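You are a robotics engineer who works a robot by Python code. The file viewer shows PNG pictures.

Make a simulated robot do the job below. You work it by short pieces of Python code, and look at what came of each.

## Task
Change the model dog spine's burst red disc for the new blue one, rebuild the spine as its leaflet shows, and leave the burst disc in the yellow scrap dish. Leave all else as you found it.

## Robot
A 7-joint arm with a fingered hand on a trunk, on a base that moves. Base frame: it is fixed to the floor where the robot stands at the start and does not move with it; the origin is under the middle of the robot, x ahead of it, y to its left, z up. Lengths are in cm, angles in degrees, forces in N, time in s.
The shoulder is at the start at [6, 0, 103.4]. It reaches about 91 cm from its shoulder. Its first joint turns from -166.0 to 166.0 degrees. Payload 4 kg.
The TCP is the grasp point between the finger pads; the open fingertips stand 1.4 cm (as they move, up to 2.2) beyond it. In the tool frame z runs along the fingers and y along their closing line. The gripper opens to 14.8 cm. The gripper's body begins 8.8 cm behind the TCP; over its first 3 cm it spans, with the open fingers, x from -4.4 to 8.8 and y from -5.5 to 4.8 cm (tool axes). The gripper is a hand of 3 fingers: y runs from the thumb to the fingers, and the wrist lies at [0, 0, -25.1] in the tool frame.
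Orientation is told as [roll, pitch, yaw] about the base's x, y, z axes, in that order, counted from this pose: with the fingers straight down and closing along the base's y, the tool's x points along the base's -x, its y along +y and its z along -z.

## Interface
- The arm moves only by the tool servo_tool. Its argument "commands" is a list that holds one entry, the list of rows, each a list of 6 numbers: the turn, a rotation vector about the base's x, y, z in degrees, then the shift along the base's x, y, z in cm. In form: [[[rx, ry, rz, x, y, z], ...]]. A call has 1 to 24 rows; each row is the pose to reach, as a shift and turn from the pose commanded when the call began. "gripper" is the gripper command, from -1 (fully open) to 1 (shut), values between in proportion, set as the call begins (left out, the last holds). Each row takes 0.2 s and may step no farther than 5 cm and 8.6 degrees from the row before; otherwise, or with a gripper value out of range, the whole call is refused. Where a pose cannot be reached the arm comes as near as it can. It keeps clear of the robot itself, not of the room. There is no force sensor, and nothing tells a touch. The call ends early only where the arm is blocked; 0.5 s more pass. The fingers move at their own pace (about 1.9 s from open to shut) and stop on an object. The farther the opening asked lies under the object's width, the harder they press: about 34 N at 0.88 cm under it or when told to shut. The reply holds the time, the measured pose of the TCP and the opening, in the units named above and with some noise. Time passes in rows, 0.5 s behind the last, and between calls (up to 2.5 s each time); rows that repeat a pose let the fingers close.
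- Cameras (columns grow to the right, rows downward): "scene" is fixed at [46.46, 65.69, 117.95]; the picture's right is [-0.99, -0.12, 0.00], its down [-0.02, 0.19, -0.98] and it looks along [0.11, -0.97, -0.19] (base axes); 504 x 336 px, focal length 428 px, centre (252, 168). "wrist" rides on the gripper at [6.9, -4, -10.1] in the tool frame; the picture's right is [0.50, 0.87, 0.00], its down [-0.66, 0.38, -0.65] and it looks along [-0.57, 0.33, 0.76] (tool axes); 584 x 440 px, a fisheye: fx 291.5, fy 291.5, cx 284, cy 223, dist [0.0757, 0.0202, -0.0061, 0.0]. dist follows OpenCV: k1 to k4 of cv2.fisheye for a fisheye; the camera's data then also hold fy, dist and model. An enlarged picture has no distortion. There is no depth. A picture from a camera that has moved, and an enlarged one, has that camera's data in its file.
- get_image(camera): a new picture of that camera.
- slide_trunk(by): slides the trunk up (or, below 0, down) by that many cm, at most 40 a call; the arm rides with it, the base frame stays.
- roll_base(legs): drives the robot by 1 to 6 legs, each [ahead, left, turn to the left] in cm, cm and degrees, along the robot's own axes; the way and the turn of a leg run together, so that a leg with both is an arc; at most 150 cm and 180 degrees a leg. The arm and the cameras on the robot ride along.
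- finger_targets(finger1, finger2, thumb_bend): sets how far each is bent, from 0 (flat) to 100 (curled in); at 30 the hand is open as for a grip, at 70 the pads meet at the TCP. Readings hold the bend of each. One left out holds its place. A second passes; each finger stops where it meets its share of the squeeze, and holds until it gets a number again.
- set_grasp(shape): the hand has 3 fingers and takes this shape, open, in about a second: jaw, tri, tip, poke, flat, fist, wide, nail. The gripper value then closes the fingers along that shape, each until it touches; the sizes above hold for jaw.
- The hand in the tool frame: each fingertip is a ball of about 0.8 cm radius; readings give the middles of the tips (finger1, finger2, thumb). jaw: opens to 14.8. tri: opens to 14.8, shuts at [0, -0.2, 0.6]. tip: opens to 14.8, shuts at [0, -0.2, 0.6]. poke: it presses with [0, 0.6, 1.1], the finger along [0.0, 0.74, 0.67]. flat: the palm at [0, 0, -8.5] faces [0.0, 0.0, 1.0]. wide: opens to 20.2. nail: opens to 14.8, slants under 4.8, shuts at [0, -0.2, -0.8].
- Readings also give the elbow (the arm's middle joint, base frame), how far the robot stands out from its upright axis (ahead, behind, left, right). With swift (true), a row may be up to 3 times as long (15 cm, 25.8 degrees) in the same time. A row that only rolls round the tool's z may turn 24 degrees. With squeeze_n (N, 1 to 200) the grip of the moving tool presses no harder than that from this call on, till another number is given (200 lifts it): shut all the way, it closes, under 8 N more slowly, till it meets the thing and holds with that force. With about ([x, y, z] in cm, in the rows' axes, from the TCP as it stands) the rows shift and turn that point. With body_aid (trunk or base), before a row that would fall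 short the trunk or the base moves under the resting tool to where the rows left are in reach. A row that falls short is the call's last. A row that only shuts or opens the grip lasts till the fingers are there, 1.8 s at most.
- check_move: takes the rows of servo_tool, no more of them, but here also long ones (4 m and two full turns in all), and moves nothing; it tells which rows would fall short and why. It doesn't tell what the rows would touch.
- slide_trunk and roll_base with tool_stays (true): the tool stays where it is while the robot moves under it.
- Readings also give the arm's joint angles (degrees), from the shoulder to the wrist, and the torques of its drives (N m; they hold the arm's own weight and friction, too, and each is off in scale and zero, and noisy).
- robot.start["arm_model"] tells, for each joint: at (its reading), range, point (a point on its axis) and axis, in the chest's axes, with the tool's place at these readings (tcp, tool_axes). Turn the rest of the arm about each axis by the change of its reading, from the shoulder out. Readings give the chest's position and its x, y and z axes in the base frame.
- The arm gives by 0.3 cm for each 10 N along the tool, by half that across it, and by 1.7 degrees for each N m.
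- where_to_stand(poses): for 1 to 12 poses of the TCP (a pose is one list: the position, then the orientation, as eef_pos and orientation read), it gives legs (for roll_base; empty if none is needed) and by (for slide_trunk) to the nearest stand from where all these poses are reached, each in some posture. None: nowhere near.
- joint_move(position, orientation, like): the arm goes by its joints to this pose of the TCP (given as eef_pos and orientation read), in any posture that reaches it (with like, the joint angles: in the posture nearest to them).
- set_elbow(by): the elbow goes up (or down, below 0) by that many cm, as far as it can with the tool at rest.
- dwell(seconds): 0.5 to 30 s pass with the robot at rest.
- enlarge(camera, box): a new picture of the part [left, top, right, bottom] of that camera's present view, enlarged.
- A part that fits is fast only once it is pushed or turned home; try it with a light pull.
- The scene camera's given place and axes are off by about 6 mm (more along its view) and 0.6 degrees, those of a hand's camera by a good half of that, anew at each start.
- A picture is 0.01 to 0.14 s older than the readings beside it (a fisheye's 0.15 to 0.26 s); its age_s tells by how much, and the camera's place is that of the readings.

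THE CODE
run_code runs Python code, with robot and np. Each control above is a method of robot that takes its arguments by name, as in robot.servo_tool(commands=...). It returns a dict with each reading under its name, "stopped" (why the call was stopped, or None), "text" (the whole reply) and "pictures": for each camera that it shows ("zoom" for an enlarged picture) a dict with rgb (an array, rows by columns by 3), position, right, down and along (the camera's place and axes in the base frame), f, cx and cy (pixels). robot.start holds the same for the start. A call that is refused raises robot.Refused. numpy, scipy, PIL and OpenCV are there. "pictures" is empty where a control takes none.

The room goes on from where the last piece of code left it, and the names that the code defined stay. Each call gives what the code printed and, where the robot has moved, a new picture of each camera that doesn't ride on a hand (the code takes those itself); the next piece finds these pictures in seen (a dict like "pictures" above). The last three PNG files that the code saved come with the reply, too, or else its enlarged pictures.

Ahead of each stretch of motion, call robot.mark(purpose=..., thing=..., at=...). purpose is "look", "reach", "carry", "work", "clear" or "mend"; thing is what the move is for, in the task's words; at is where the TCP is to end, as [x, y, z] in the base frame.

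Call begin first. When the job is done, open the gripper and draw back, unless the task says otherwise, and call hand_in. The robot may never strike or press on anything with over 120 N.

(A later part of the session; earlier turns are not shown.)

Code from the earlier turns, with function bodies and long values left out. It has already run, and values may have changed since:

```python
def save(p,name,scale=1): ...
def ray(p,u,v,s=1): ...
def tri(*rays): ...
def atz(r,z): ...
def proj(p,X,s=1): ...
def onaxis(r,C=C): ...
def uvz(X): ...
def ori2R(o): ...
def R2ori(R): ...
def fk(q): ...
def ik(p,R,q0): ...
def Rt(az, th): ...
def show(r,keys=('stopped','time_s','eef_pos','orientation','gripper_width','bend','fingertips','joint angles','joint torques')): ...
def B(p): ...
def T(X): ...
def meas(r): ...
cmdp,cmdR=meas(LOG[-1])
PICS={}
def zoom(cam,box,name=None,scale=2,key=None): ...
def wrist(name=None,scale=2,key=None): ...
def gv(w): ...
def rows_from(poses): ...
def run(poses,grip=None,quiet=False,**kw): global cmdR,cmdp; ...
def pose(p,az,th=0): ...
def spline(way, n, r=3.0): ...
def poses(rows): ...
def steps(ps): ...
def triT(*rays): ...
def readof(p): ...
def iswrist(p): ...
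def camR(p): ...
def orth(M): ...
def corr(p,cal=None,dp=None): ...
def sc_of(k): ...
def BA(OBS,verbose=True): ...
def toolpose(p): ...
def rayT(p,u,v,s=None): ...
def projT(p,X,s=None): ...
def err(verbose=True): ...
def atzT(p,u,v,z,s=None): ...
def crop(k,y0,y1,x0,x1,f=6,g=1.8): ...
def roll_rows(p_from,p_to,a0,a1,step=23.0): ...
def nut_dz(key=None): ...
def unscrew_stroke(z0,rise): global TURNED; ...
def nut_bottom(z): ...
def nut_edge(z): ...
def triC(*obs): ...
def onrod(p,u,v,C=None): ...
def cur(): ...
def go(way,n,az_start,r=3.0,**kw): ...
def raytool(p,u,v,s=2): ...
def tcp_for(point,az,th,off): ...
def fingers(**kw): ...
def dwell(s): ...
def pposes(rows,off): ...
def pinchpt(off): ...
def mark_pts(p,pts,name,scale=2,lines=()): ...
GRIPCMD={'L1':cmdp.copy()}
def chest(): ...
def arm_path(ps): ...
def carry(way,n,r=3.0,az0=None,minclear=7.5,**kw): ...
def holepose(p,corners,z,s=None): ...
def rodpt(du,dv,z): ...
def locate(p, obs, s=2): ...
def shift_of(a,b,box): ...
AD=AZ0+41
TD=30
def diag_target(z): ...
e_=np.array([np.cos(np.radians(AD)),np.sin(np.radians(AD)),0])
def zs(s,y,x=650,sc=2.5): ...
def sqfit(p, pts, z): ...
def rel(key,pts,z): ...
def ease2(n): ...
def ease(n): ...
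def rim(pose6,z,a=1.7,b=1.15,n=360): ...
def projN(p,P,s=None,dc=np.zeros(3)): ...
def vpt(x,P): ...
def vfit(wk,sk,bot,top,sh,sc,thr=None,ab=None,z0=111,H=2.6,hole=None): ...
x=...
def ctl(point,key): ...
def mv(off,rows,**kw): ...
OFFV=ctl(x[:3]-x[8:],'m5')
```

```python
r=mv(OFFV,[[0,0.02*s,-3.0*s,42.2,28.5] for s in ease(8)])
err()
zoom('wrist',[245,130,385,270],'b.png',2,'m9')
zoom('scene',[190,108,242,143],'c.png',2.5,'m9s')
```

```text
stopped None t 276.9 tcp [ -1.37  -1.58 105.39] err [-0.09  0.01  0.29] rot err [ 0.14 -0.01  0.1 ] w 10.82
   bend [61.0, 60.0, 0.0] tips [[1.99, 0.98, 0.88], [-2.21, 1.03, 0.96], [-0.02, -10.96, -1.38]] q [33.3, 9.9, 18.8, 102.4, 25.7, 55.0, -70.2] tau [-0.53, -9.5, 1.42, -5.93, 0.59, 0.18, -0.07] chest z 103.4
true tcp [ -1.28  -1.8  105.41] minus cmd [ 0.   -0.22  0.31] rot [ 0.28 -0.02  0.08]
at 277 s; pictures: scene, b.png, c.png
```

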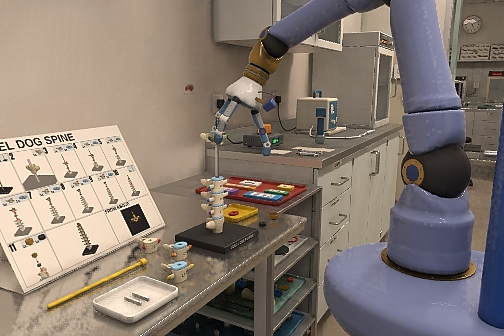

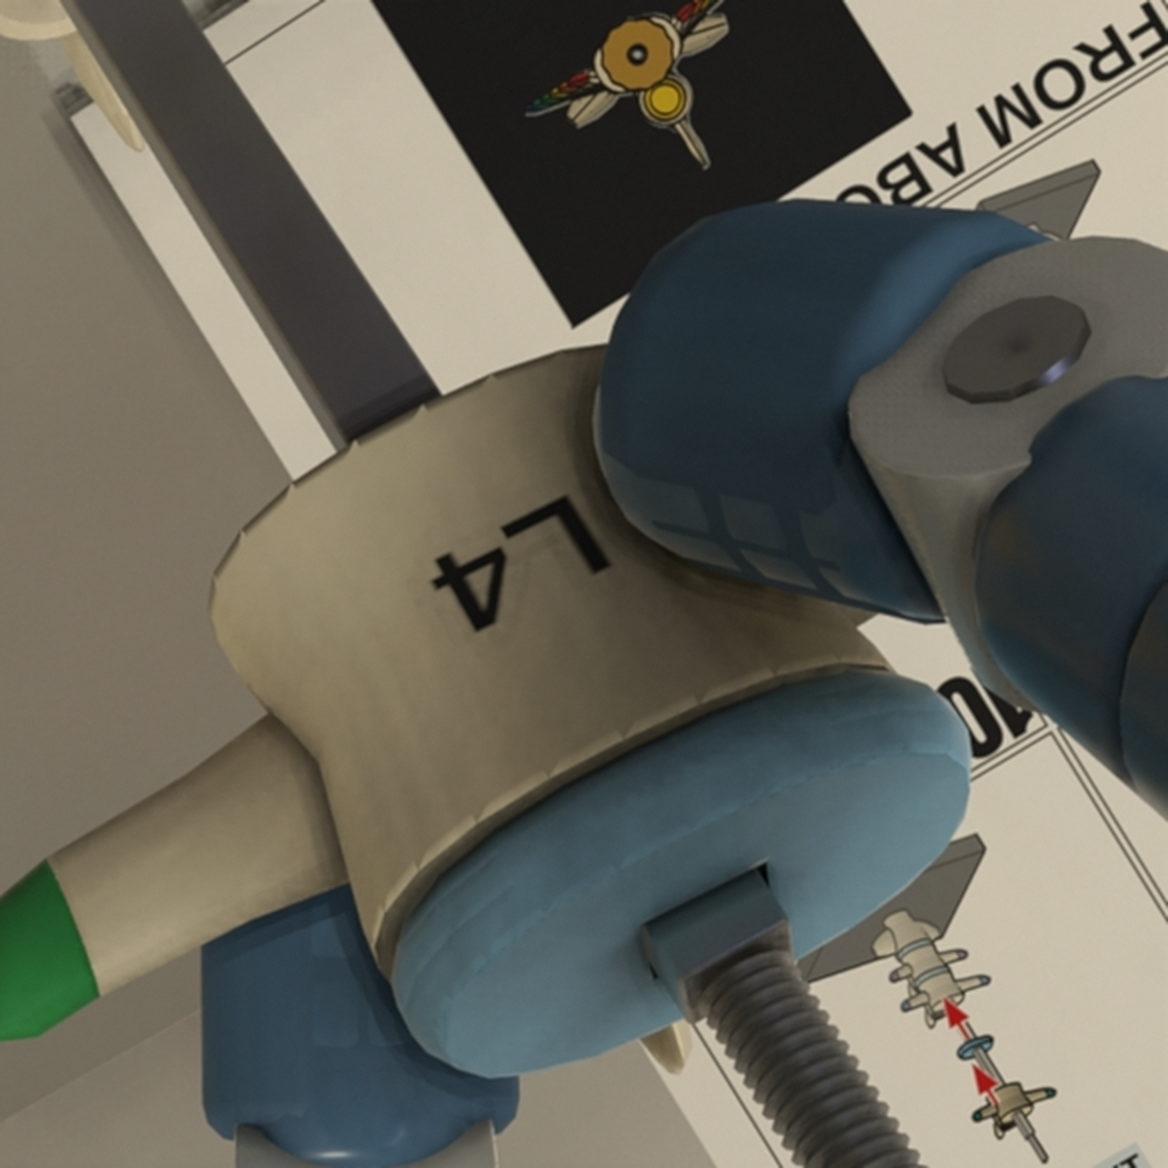

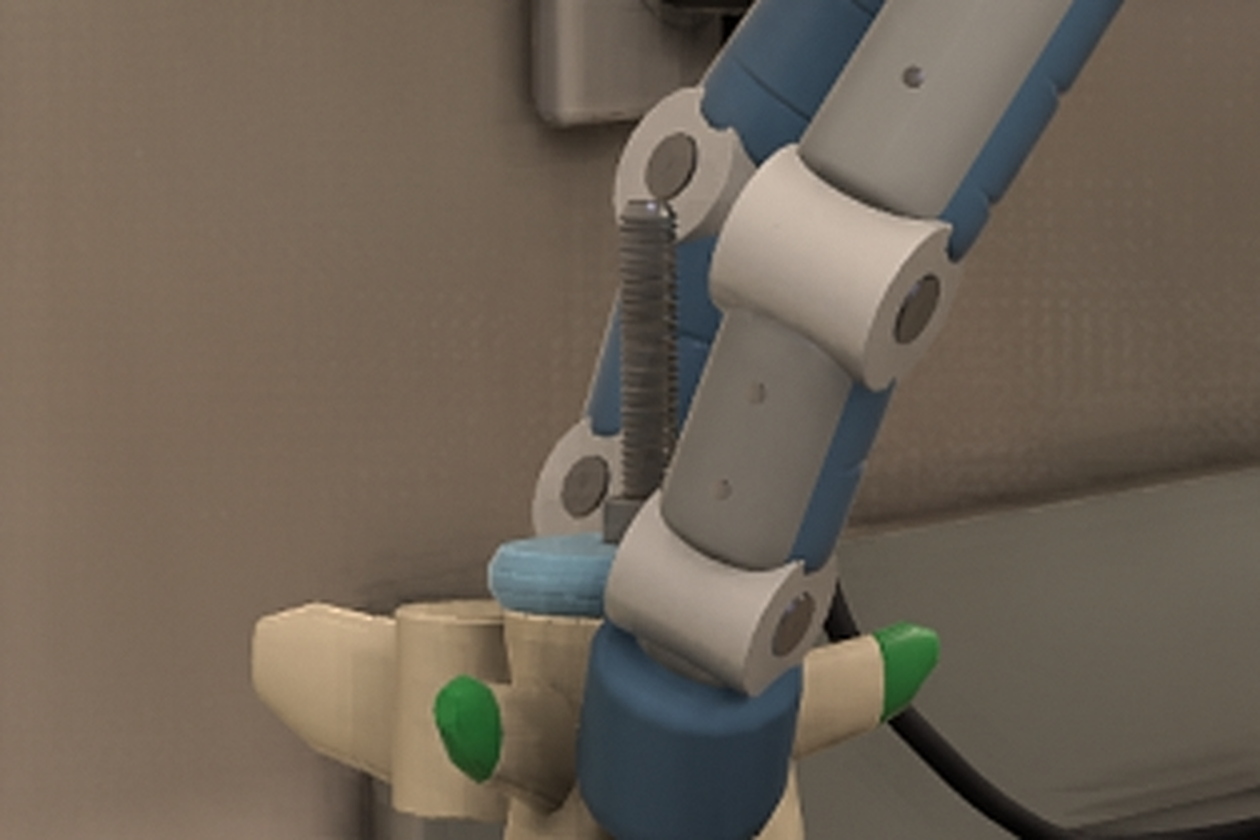

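```python
r=mv(OFFV,[[0.04*min(1,4*s),0.08*min(1,4*s),-8.0*s,42.2-1.0*min(1,4*s),28.5] for s in ease(14)])
err()
zoom('wrist',[190,90,390,290],'b.png',2,'m10')
zoom('scene',[182,140,252,187],'c.png',2,'m10s')
```

```text
stopped None t 280.0 tcp [-1.23 -1.44 97.2 ] err [0.03 0.04 0.1 ] rot err [-0.12  0.29  0.  ] w 10.76
   bend [62.0, 60.0, 0.0] tips [[1.96, 0.85, 0.73], [-2.21, 1.03, 0.96], [-0.02, -10.96, -1.38]] q [32.7, 15.3, 19.3, 110.7, 27.8, 42.0, -75.0] tau [-0.31, -10.95, 1.56, -5.97, 0.48, -0.04, 0.0] chest z 103.4
true tcp [-1.25 -1.71 97.32] minus cmd [ 0.01 -0.23  0.22] rot [-0.15  0.42  0.12]
at 280 s; pictures: scene, b.png, c.png
```

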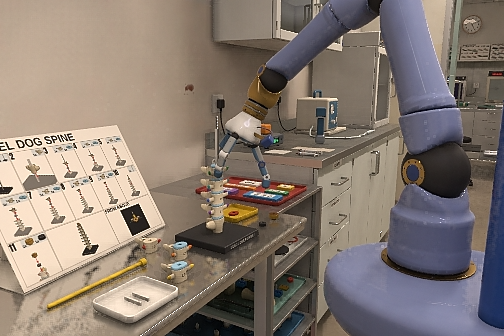

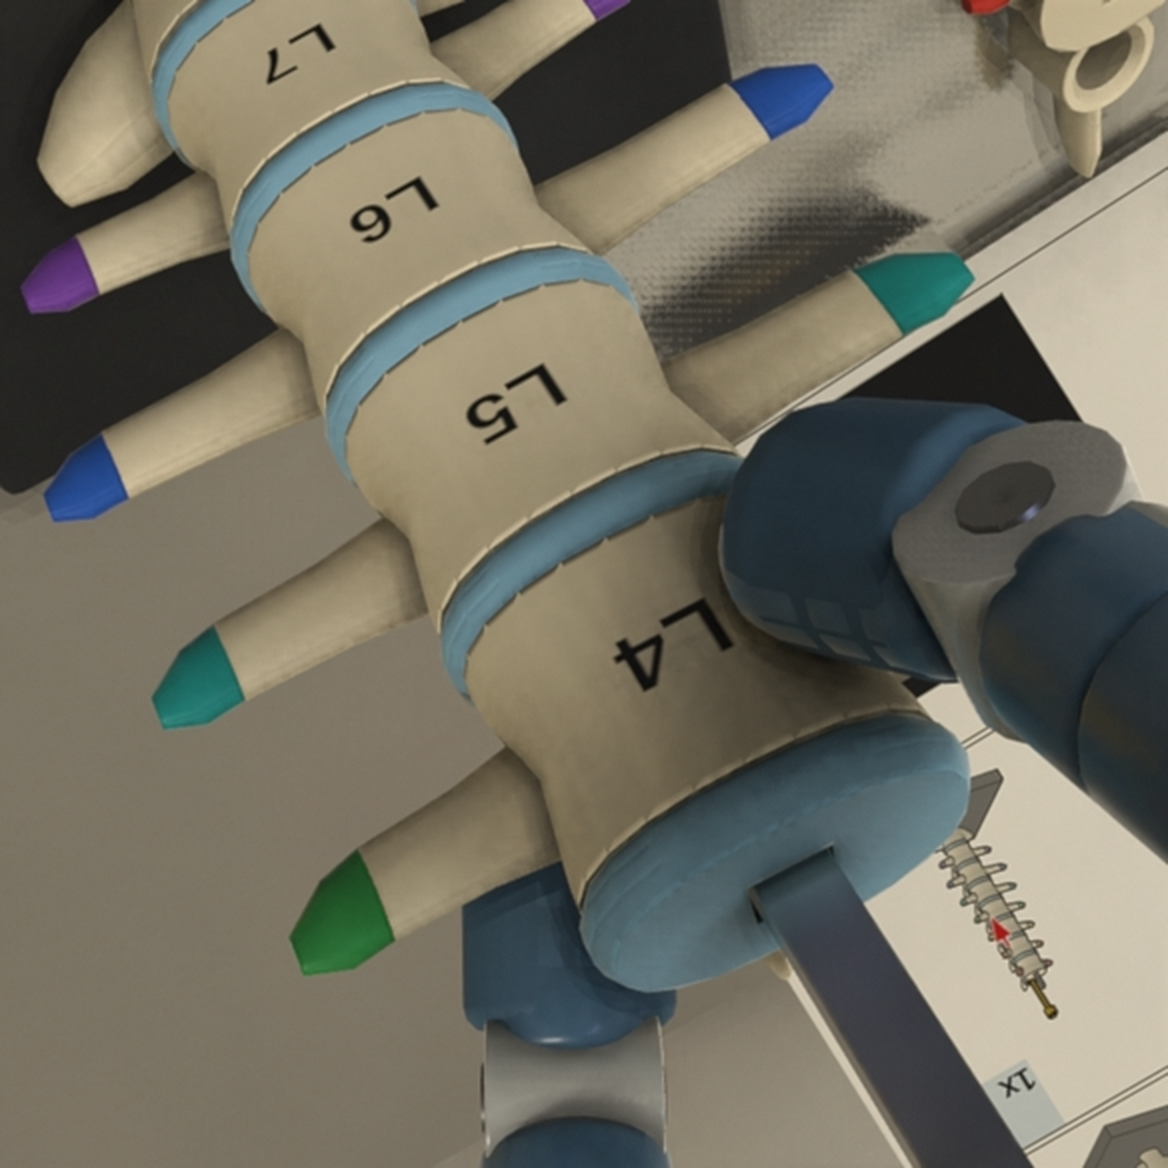

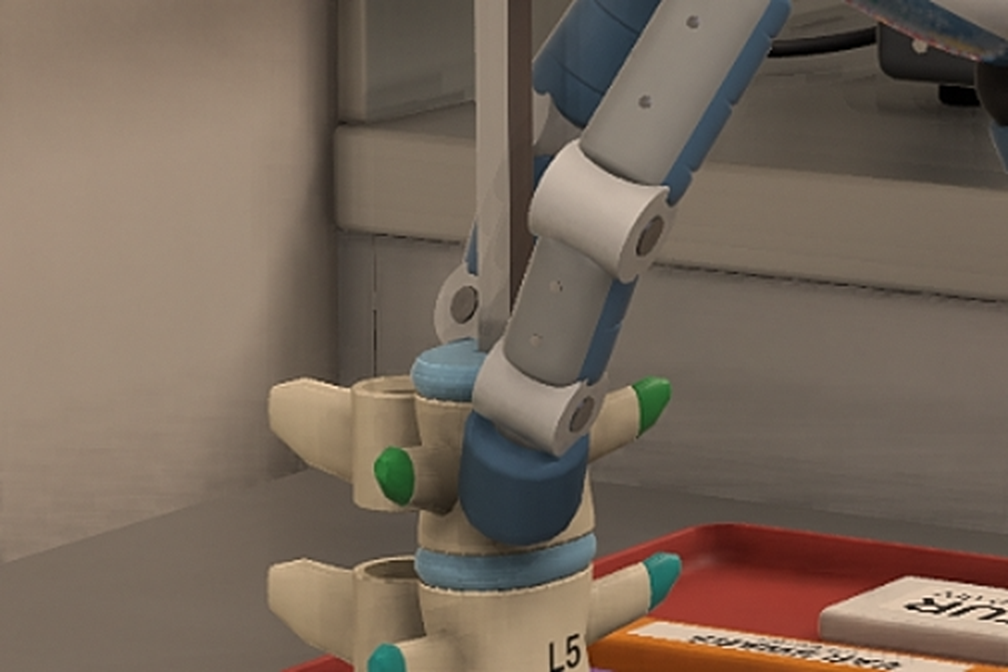

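```python
robot.mark(purpose='clear',thing='vertebra L4',at=B(cmdp+[-3,-2.5,4]).tolist())
fingers(finger1=57,finger2=57)
zoom('scene',[182,140,252,187],'a.png',2,'m11s')
g=np.array([-8.14,20.7,81.26])
robot.mark(purpose='reach',thing='vertebra L3 with its disc',at=B(g).tolist())
p0=cmdp.copy(); a=p0-5*e_
r=carry([[p0[0],p0[1],101.6,41,29],[a[0],a[1],101.6,AD,TD],[-7.5,-3,101,AD,TD],[g[0],g[1],94,AD,TD],[g[0],g[1],84.4,AD,TD]],22,r=[0.8,1,2,6],minclear=3)
err()
zoom('wrist',[190,90,390,290],'b.png',2,'n0')
```

```text
t 281.3 bend [56.0, 55.0, 0.0] tips [[2.88, 1.66, 0.7], [-3.05, 1.72, 0.71], [-0.02, -10.96, -1.38]] stopped None
steps (np.float64(2.58), np.float64(0.65)) clear 5.6 q end [  9.  24.  31. 133.  23.  -2. -47.] every row is in reach
stopped None t 286.0 tcp [-8.32 20.8  84.46] err [-0.18  0.1   0.06] rot err [0.  0.  0.1] w 11.6
   bend [56.0, 56.0, 0.0] tips [[2.86, 1.57, 0.59], [-3.02, 1.7, 0.59], [-0.02, -10.96, -1.38]] q [9.2, 23.7, 31.5, 133.0, 22.2, -1.6, -45.8] tau [0.16, -10.53, 1.62, -3.97, 0.07, -0.4, 0.01] chest z 103.4
true tcp [-8.29 20.61 84.54] minus cmd [-0.15 -0.09  0.14] rot [0.04 0.05 0.02]
at 286 s; pictures: scene, a.png, b.png
```

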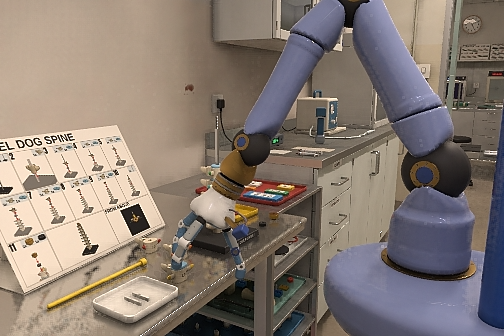

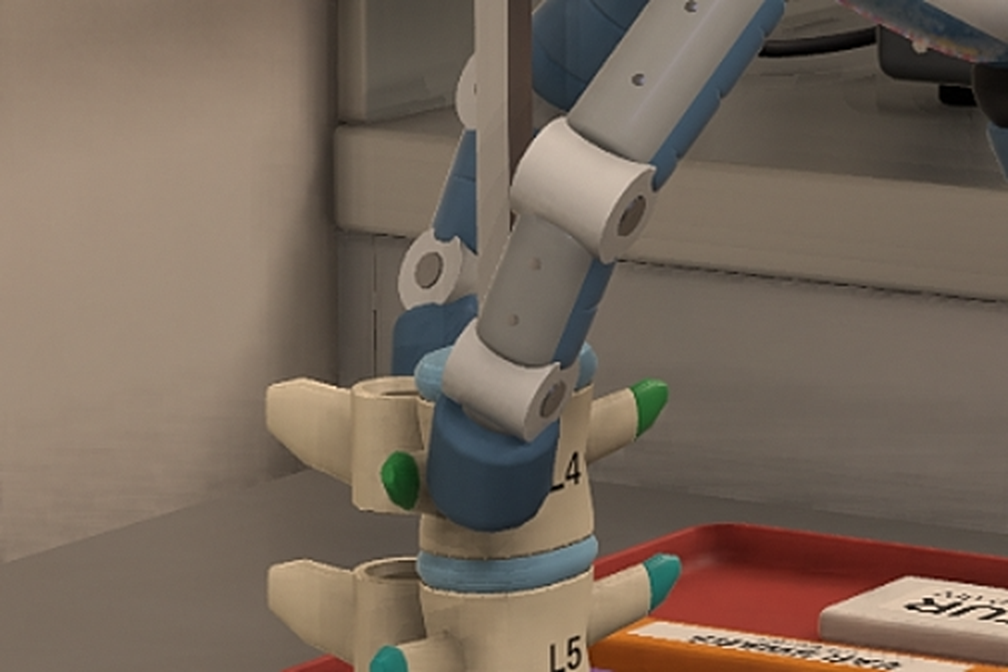

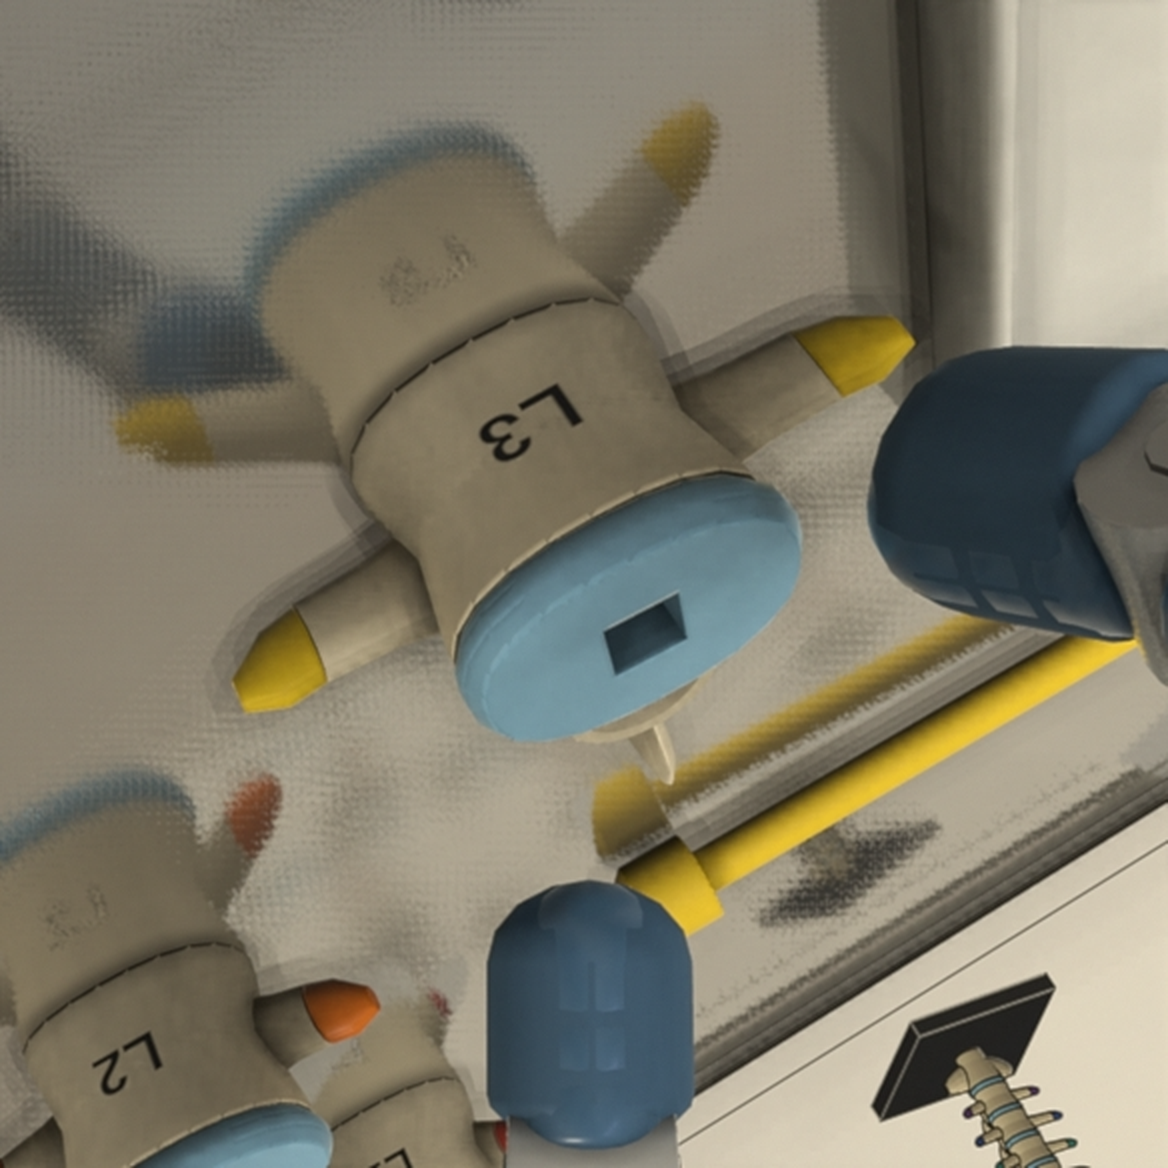

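```python
print(rel('n0',[(531,423)],81.37), rel('n0',[(913,340),(238,697)],81.83))
p0=cmdp.copy(); g=np.array([-8.1,20.74,81.3])
r=run([pose(np.r_[p0[:2]+(g-p0)[:2]*min(1,2*s),p0[2]+(g-p0)[2]*s],AD,TD) for s in ease(6)])
err()
zoom('wrist',[190,90,390,290],'a.png',2,'n1')
```

```text
(array([[-8.38, 21.56, 81.37]]), array([-0.09,  0.95, -3.17])) (array([[-7.13, 25.26, 81.83],
       [-7.66, 17.88, 81.83]]), array([ 0.89,  0.96, -2.71]))
stopped None t 287.3 tcp [-8.08 20.69 81.34] err [ 0.02 -0.05  0.04] rot err [0.08 0.06 0.1 ] w 11.6
   bend [56.0, 56.0, 0.0] tips [[2.86, 1.57, 0.59], [-3.02, 1.7, 0.59], [-0.02, -10.96, -1.38]] q [9.0, 29.7, 31.3, 133.0, 20.6, -7.2, -46.4] tau [0.07, -11.85, 1.83, -3.44, 0.06, -0.37, -0.01] chest z 103.4
true tcp [-8.23 20.58 81.42] minus cmd [-0.13 -0.16  0.12] rot [ 0.02 -0.04  0.07]
at 287 s; pictures: scene, a.png
```

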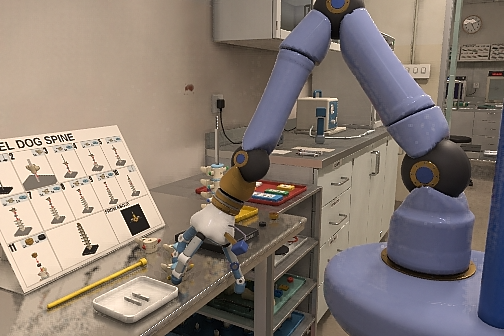

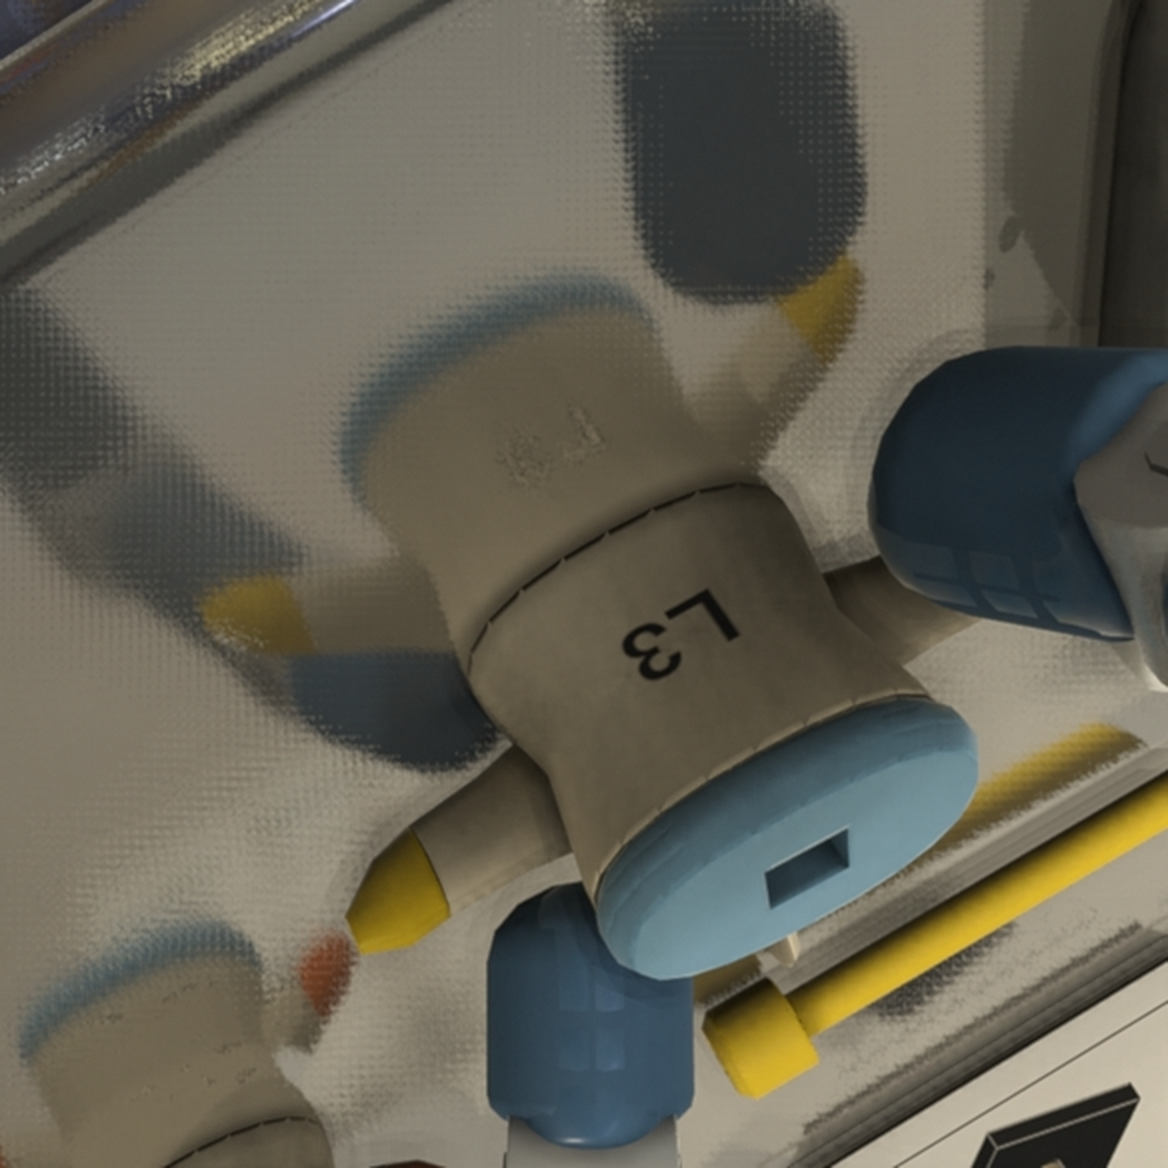

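```python
fingers(finger1=72,finger2=72)
zoom('wrist',[190,90,390,290],'a.png',2,'n2')
robot.mark(purpose='carry',thing='vertebra L3 with its disc',at=B(GRIPCMD['L3d']+[0,0,0.3]).tolist())
p0=cmdp.copy()
r=carry([[p0[0],p0[1],97,AD,TD],[-6.5,11,115.5,42,TD],[-1.2,-1.6,115.0,42,29.5],[-1.2,-1.6,112.3,42,29.5]],24,r=[6,7,2],minclear=4)
err()
zoom('wrist',[245,130,365,250],'b.png',2,'n3')
zoom('scene',[190,88,242,123],'c.png',2.5,'n3s')
```

```text
t 288.6 bend [60.0, 60.0, 0.0] tips [[2.11, 1.06, 0.88], [-2.18, 1.16, 0.85], [-0.02, -10.96, -1.38]] stopped None
steps (np.float64(2.69), np.float64(0.23)) clear 11.3 q end [ 26.   7.  11.  93.  26.  66. -66.] every row is in reach
stopped None t 293.7 tcp [ -1.28  -1.55 112.38] err [-0.08  0.05  0.08] rot err [ 0.  -0.  -0.2] w 10.98
   bend [60.0, 60.0, 0.0] tips [[2.11, 1.06, 0.88], [-2.17, 1.06, 0.88], [-0.02, -10.96, -1.38]] q [24.8, 7.2, 8.9, 93.0, 26.3, 65.8, -66.2] tau [0.45, -10.41, 0.45, -6.9, 0.48, -0.25, -0.01] chest z 103.4
true tcp [ -1.2   -1.71 112.46] minus cmd [-0.   -0.11  0.16] rot [ 0.09 -0.04 -0.26]
at 294 s; pictures: scene, a.png, b.png, c.png
```

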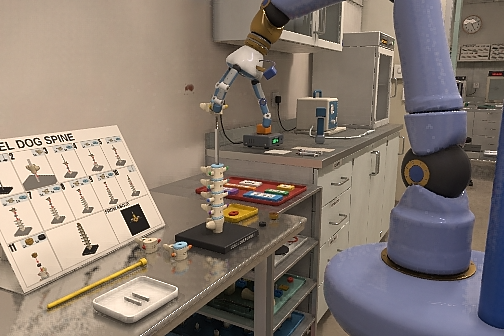

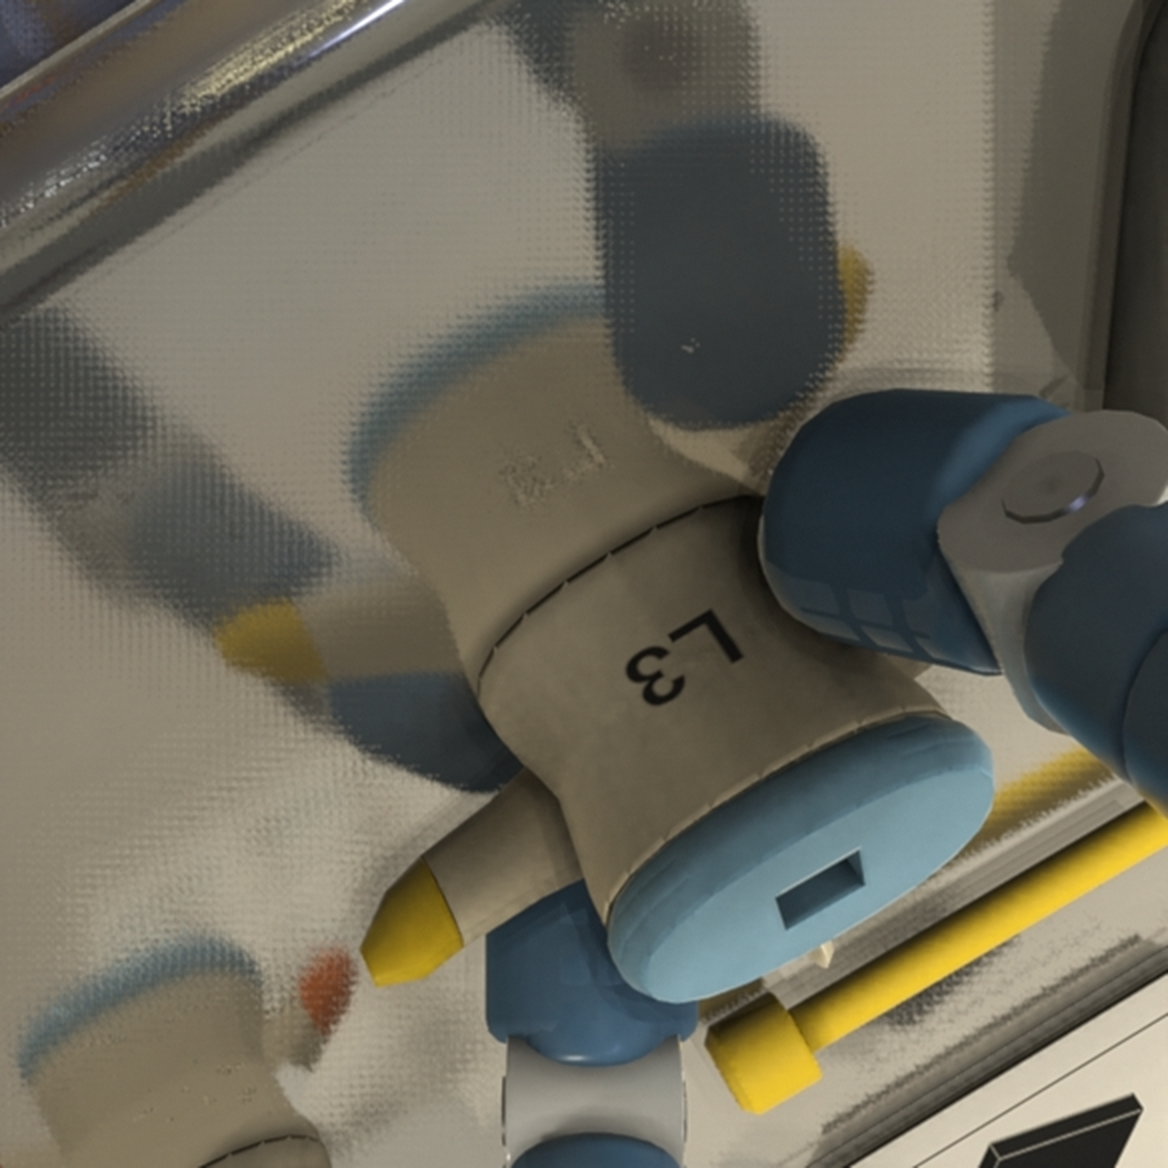

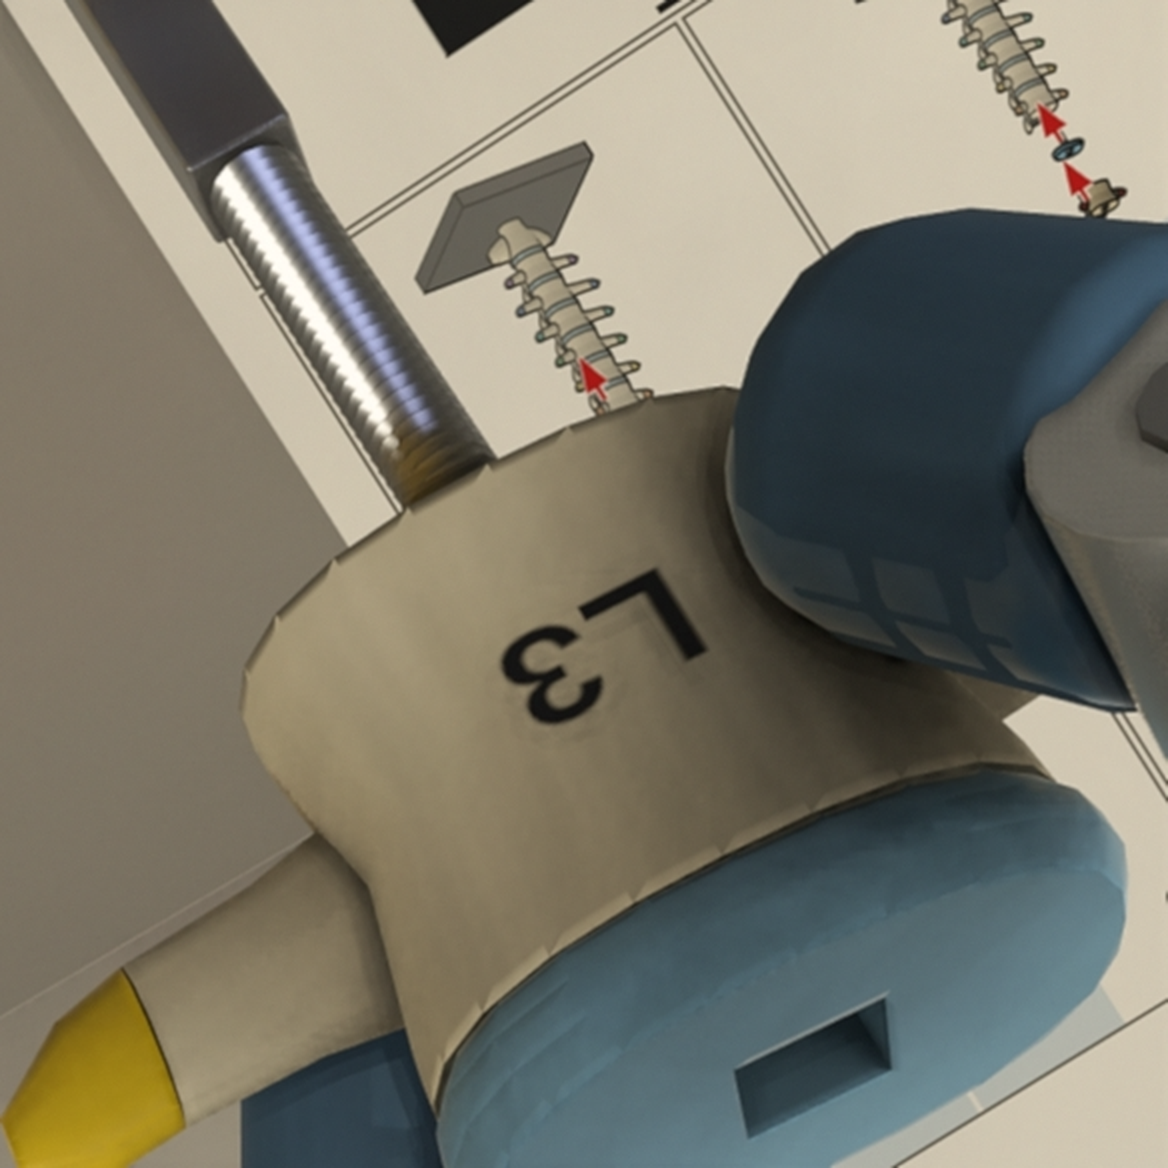

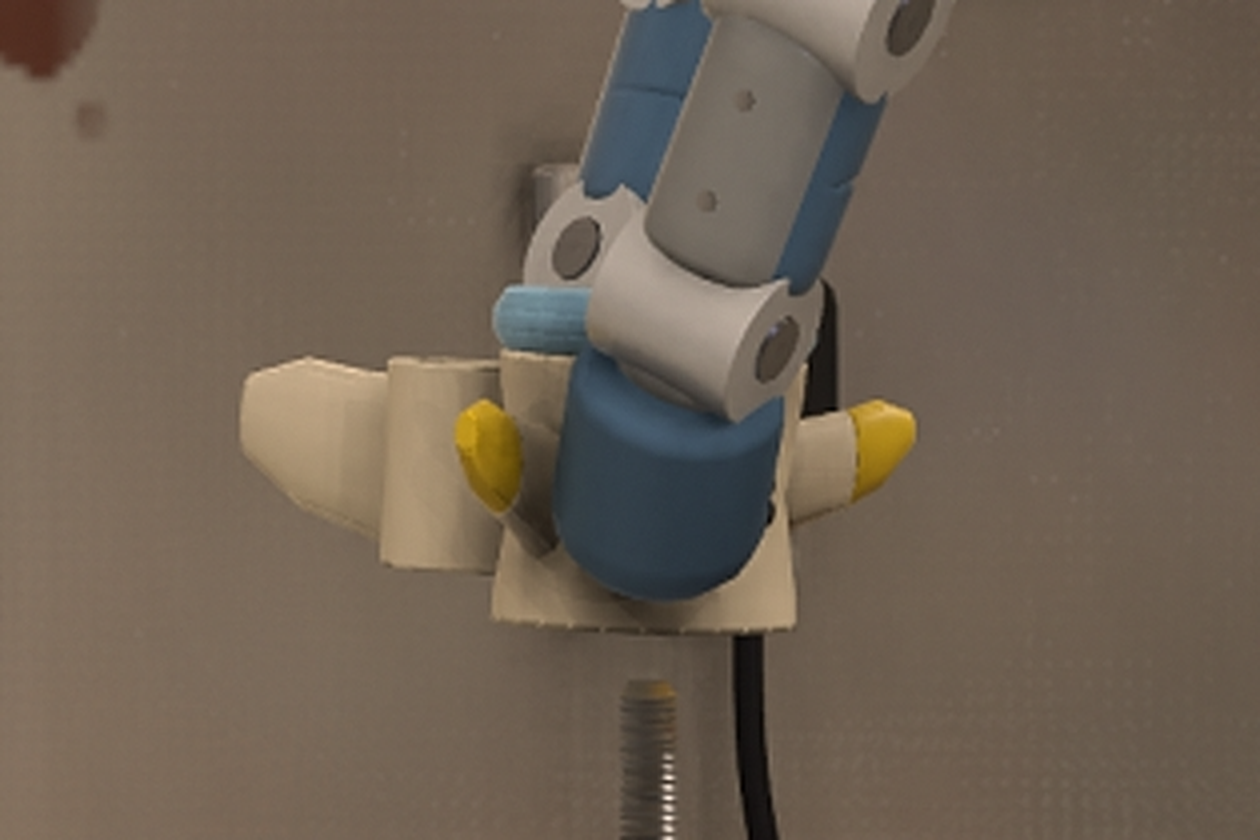

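```python
x=vfit('n3','n3s',{135:(724,388),150:(650,397),165:(568,430),180:(488,466),195:(406,510),210:(333,562),225:(276,617),240:(245,668)},
 {135:(980,765),150:(903,777),165:(813,808),180:(722,849),195:(634,895),210:(549,948),225:(483,1004)},
 {(-1,1):(287,116),(-1,-1):(188,170),(1,-1):(219,241)},dict(tip=(648,680),bot=(492,795,633),top=(501,807)),thr=(452,484),hole=[(887,997),(891,1068),(749,1138),(735,1070)],ab=(1.8,1.23))
```

```text
bottom hole - rod [0.06 0.  ] z 111.01 rot(u,v,z) [ 1.91 -2.66 -2.45] ab [1.79 1.23] dc [ 0.11 -0.04  0.12] rms 1.21 sd [0.01 0.01 0.01 0.14 0.27 0.37]
top hole - rod [-0.06 -0.08]
disc hole in vertebra frame [0.   0.03] yaw -1.464797074321173 side 0.7517923378265864
at 294 s; pictures: none, as the robot has not moved
```

```python
OFFV=ctl(x[:3]-x[8:],'n3'); print(OFFV)
r=mv(OFFV,[[-0.03,0,-0.12,42.6,28.8],[-0.06,0,-0.3,43.2,28.0]]+[[-0.07,0,dz,43.4,27.8] for dz in (-0.5,-0.75,-1.1,-1.6,-2.2,-2.7,-3.05,-3.25,-3.33,-3.35)])
err()
zoom('wrist',[245,130,385,270],'b.png',2,'n4')
zoom('scene',[190,98,242,133],'c.png',2.5,'n4s')
```

```text
[0.04 0.41 2.03]
stopped None t 296.2 tcp [ -1.02  -1.56 109.12] err [0.2  0.03 0.13] rot err [-0.06  0.21  0.1 ] w 10.99
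   bend [60.0, 60.0, 0.0] tips [[2.11, 1.06, 0.88], [-2.17, 1.06, 0.88], [-0.02, -10.96, -1.38]] q [24.2, 9.1, 9.1, 95.7, 24.9, 62.8, -68.2] tau [0.44, -10.7, 0.5, -6.72, 0.47, -0.22, -0.02] chest z 103.4
true tcp [ -1.06  -1.78 109.26] minus cmd [ 0.15 -0.18  0.27] rot [-0.12  0.11  0.06]
at 296 s; pictures: scene, b.png, c.png
```

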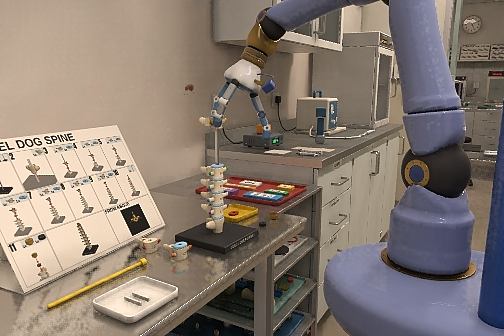

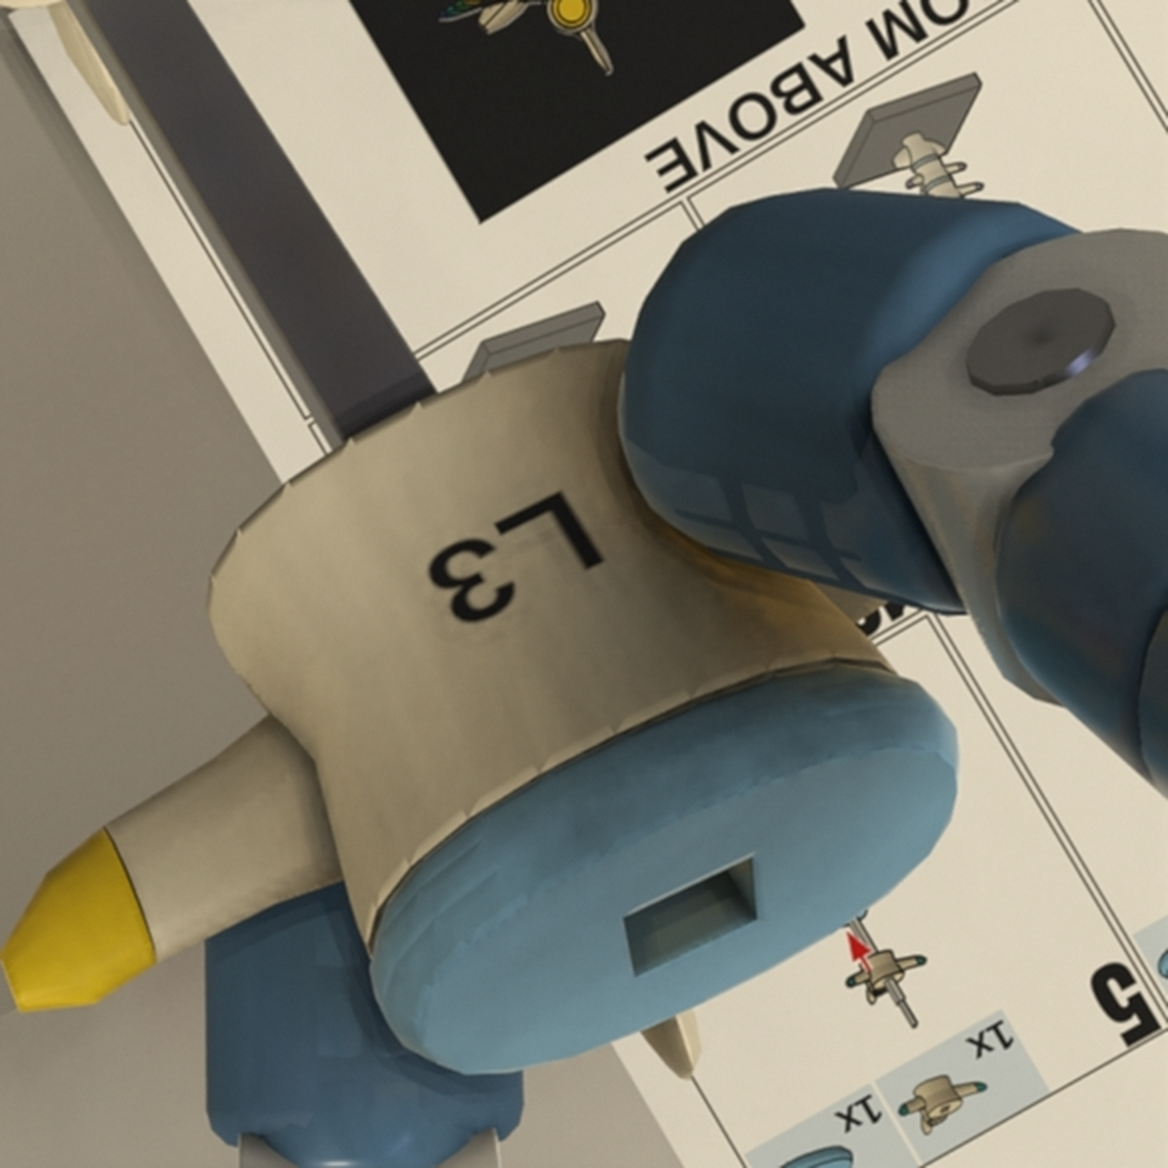

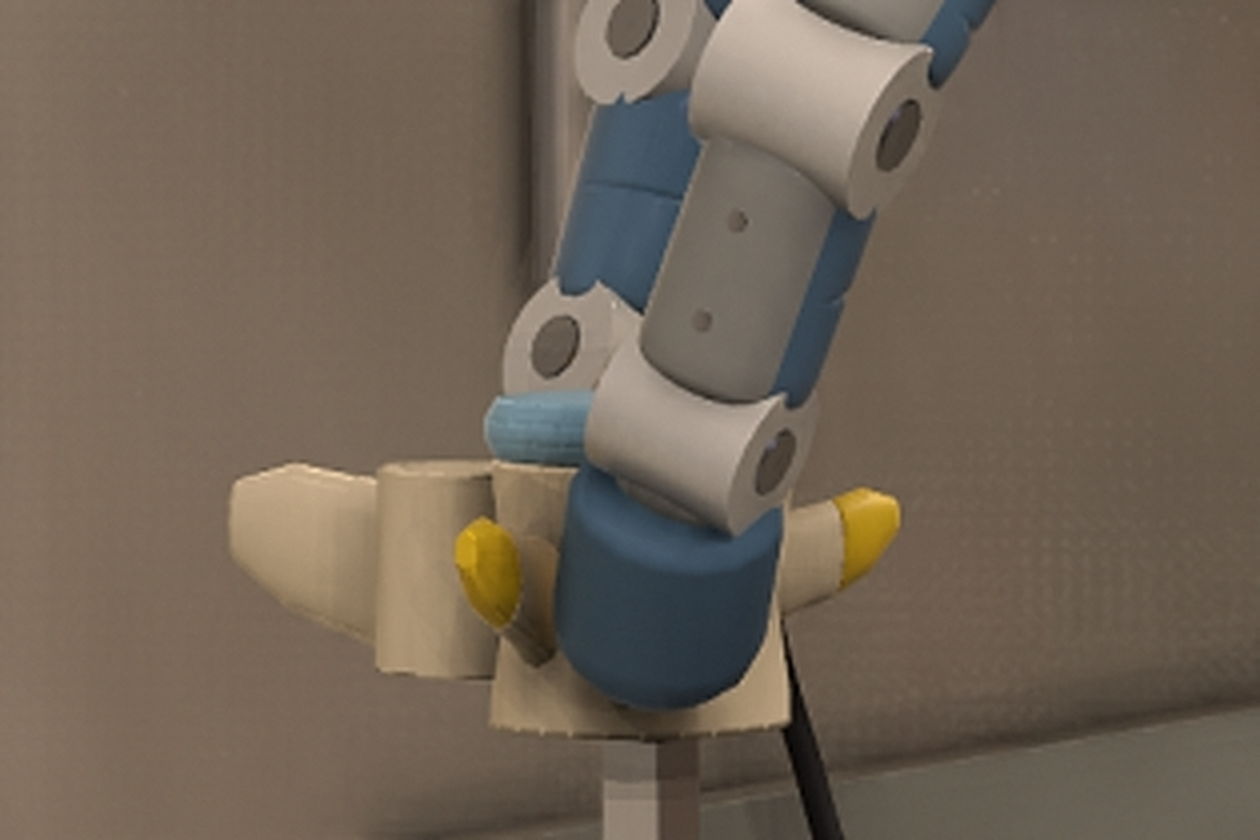

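```python
r=mv(OFFV,[[-0.06,-0.02,0.0,43.4,27.8]]+[[-0.09,-0.02,dz,43.2,27.8] for dz in (-0.06,-0.2,-0.45,-0.8,-1.1,-1.25,-1.28)])
err()
zoom('wrist',[245,130,385,270],'b.png',2,'n5')
zoom('scene',[190,102,242,137],'c.png',2.5,'n5s')
```

```text
stopped None t 297.9 tcp [ -1.36  -1.69 107.82] err [-0.05 -0.08  0.11] rot err [-0.06  0.21  0.3 ] w 10.94
   bend [61.0, 60.0, 0.0] tips [[2.01, 1.12, 0.91], [-2.23, 1.07, 0.9], [-0.02, -10.96, -1.38]] q [24.4, 9.3, 9.1, 97.7, 25.5, 60.8, -69.5] tau [0.03, -10.67, 0.82, -6.5, 0.49, -0.12, -0.03] chest z 103.4
true tcp [ -1.18  -1.84 107.99] minus cmd [ 0.13 -0.23  0.28] rot [-0.01  0.23  0.2 ]
at 298 s; pictures: scene, b.png, c.png
```

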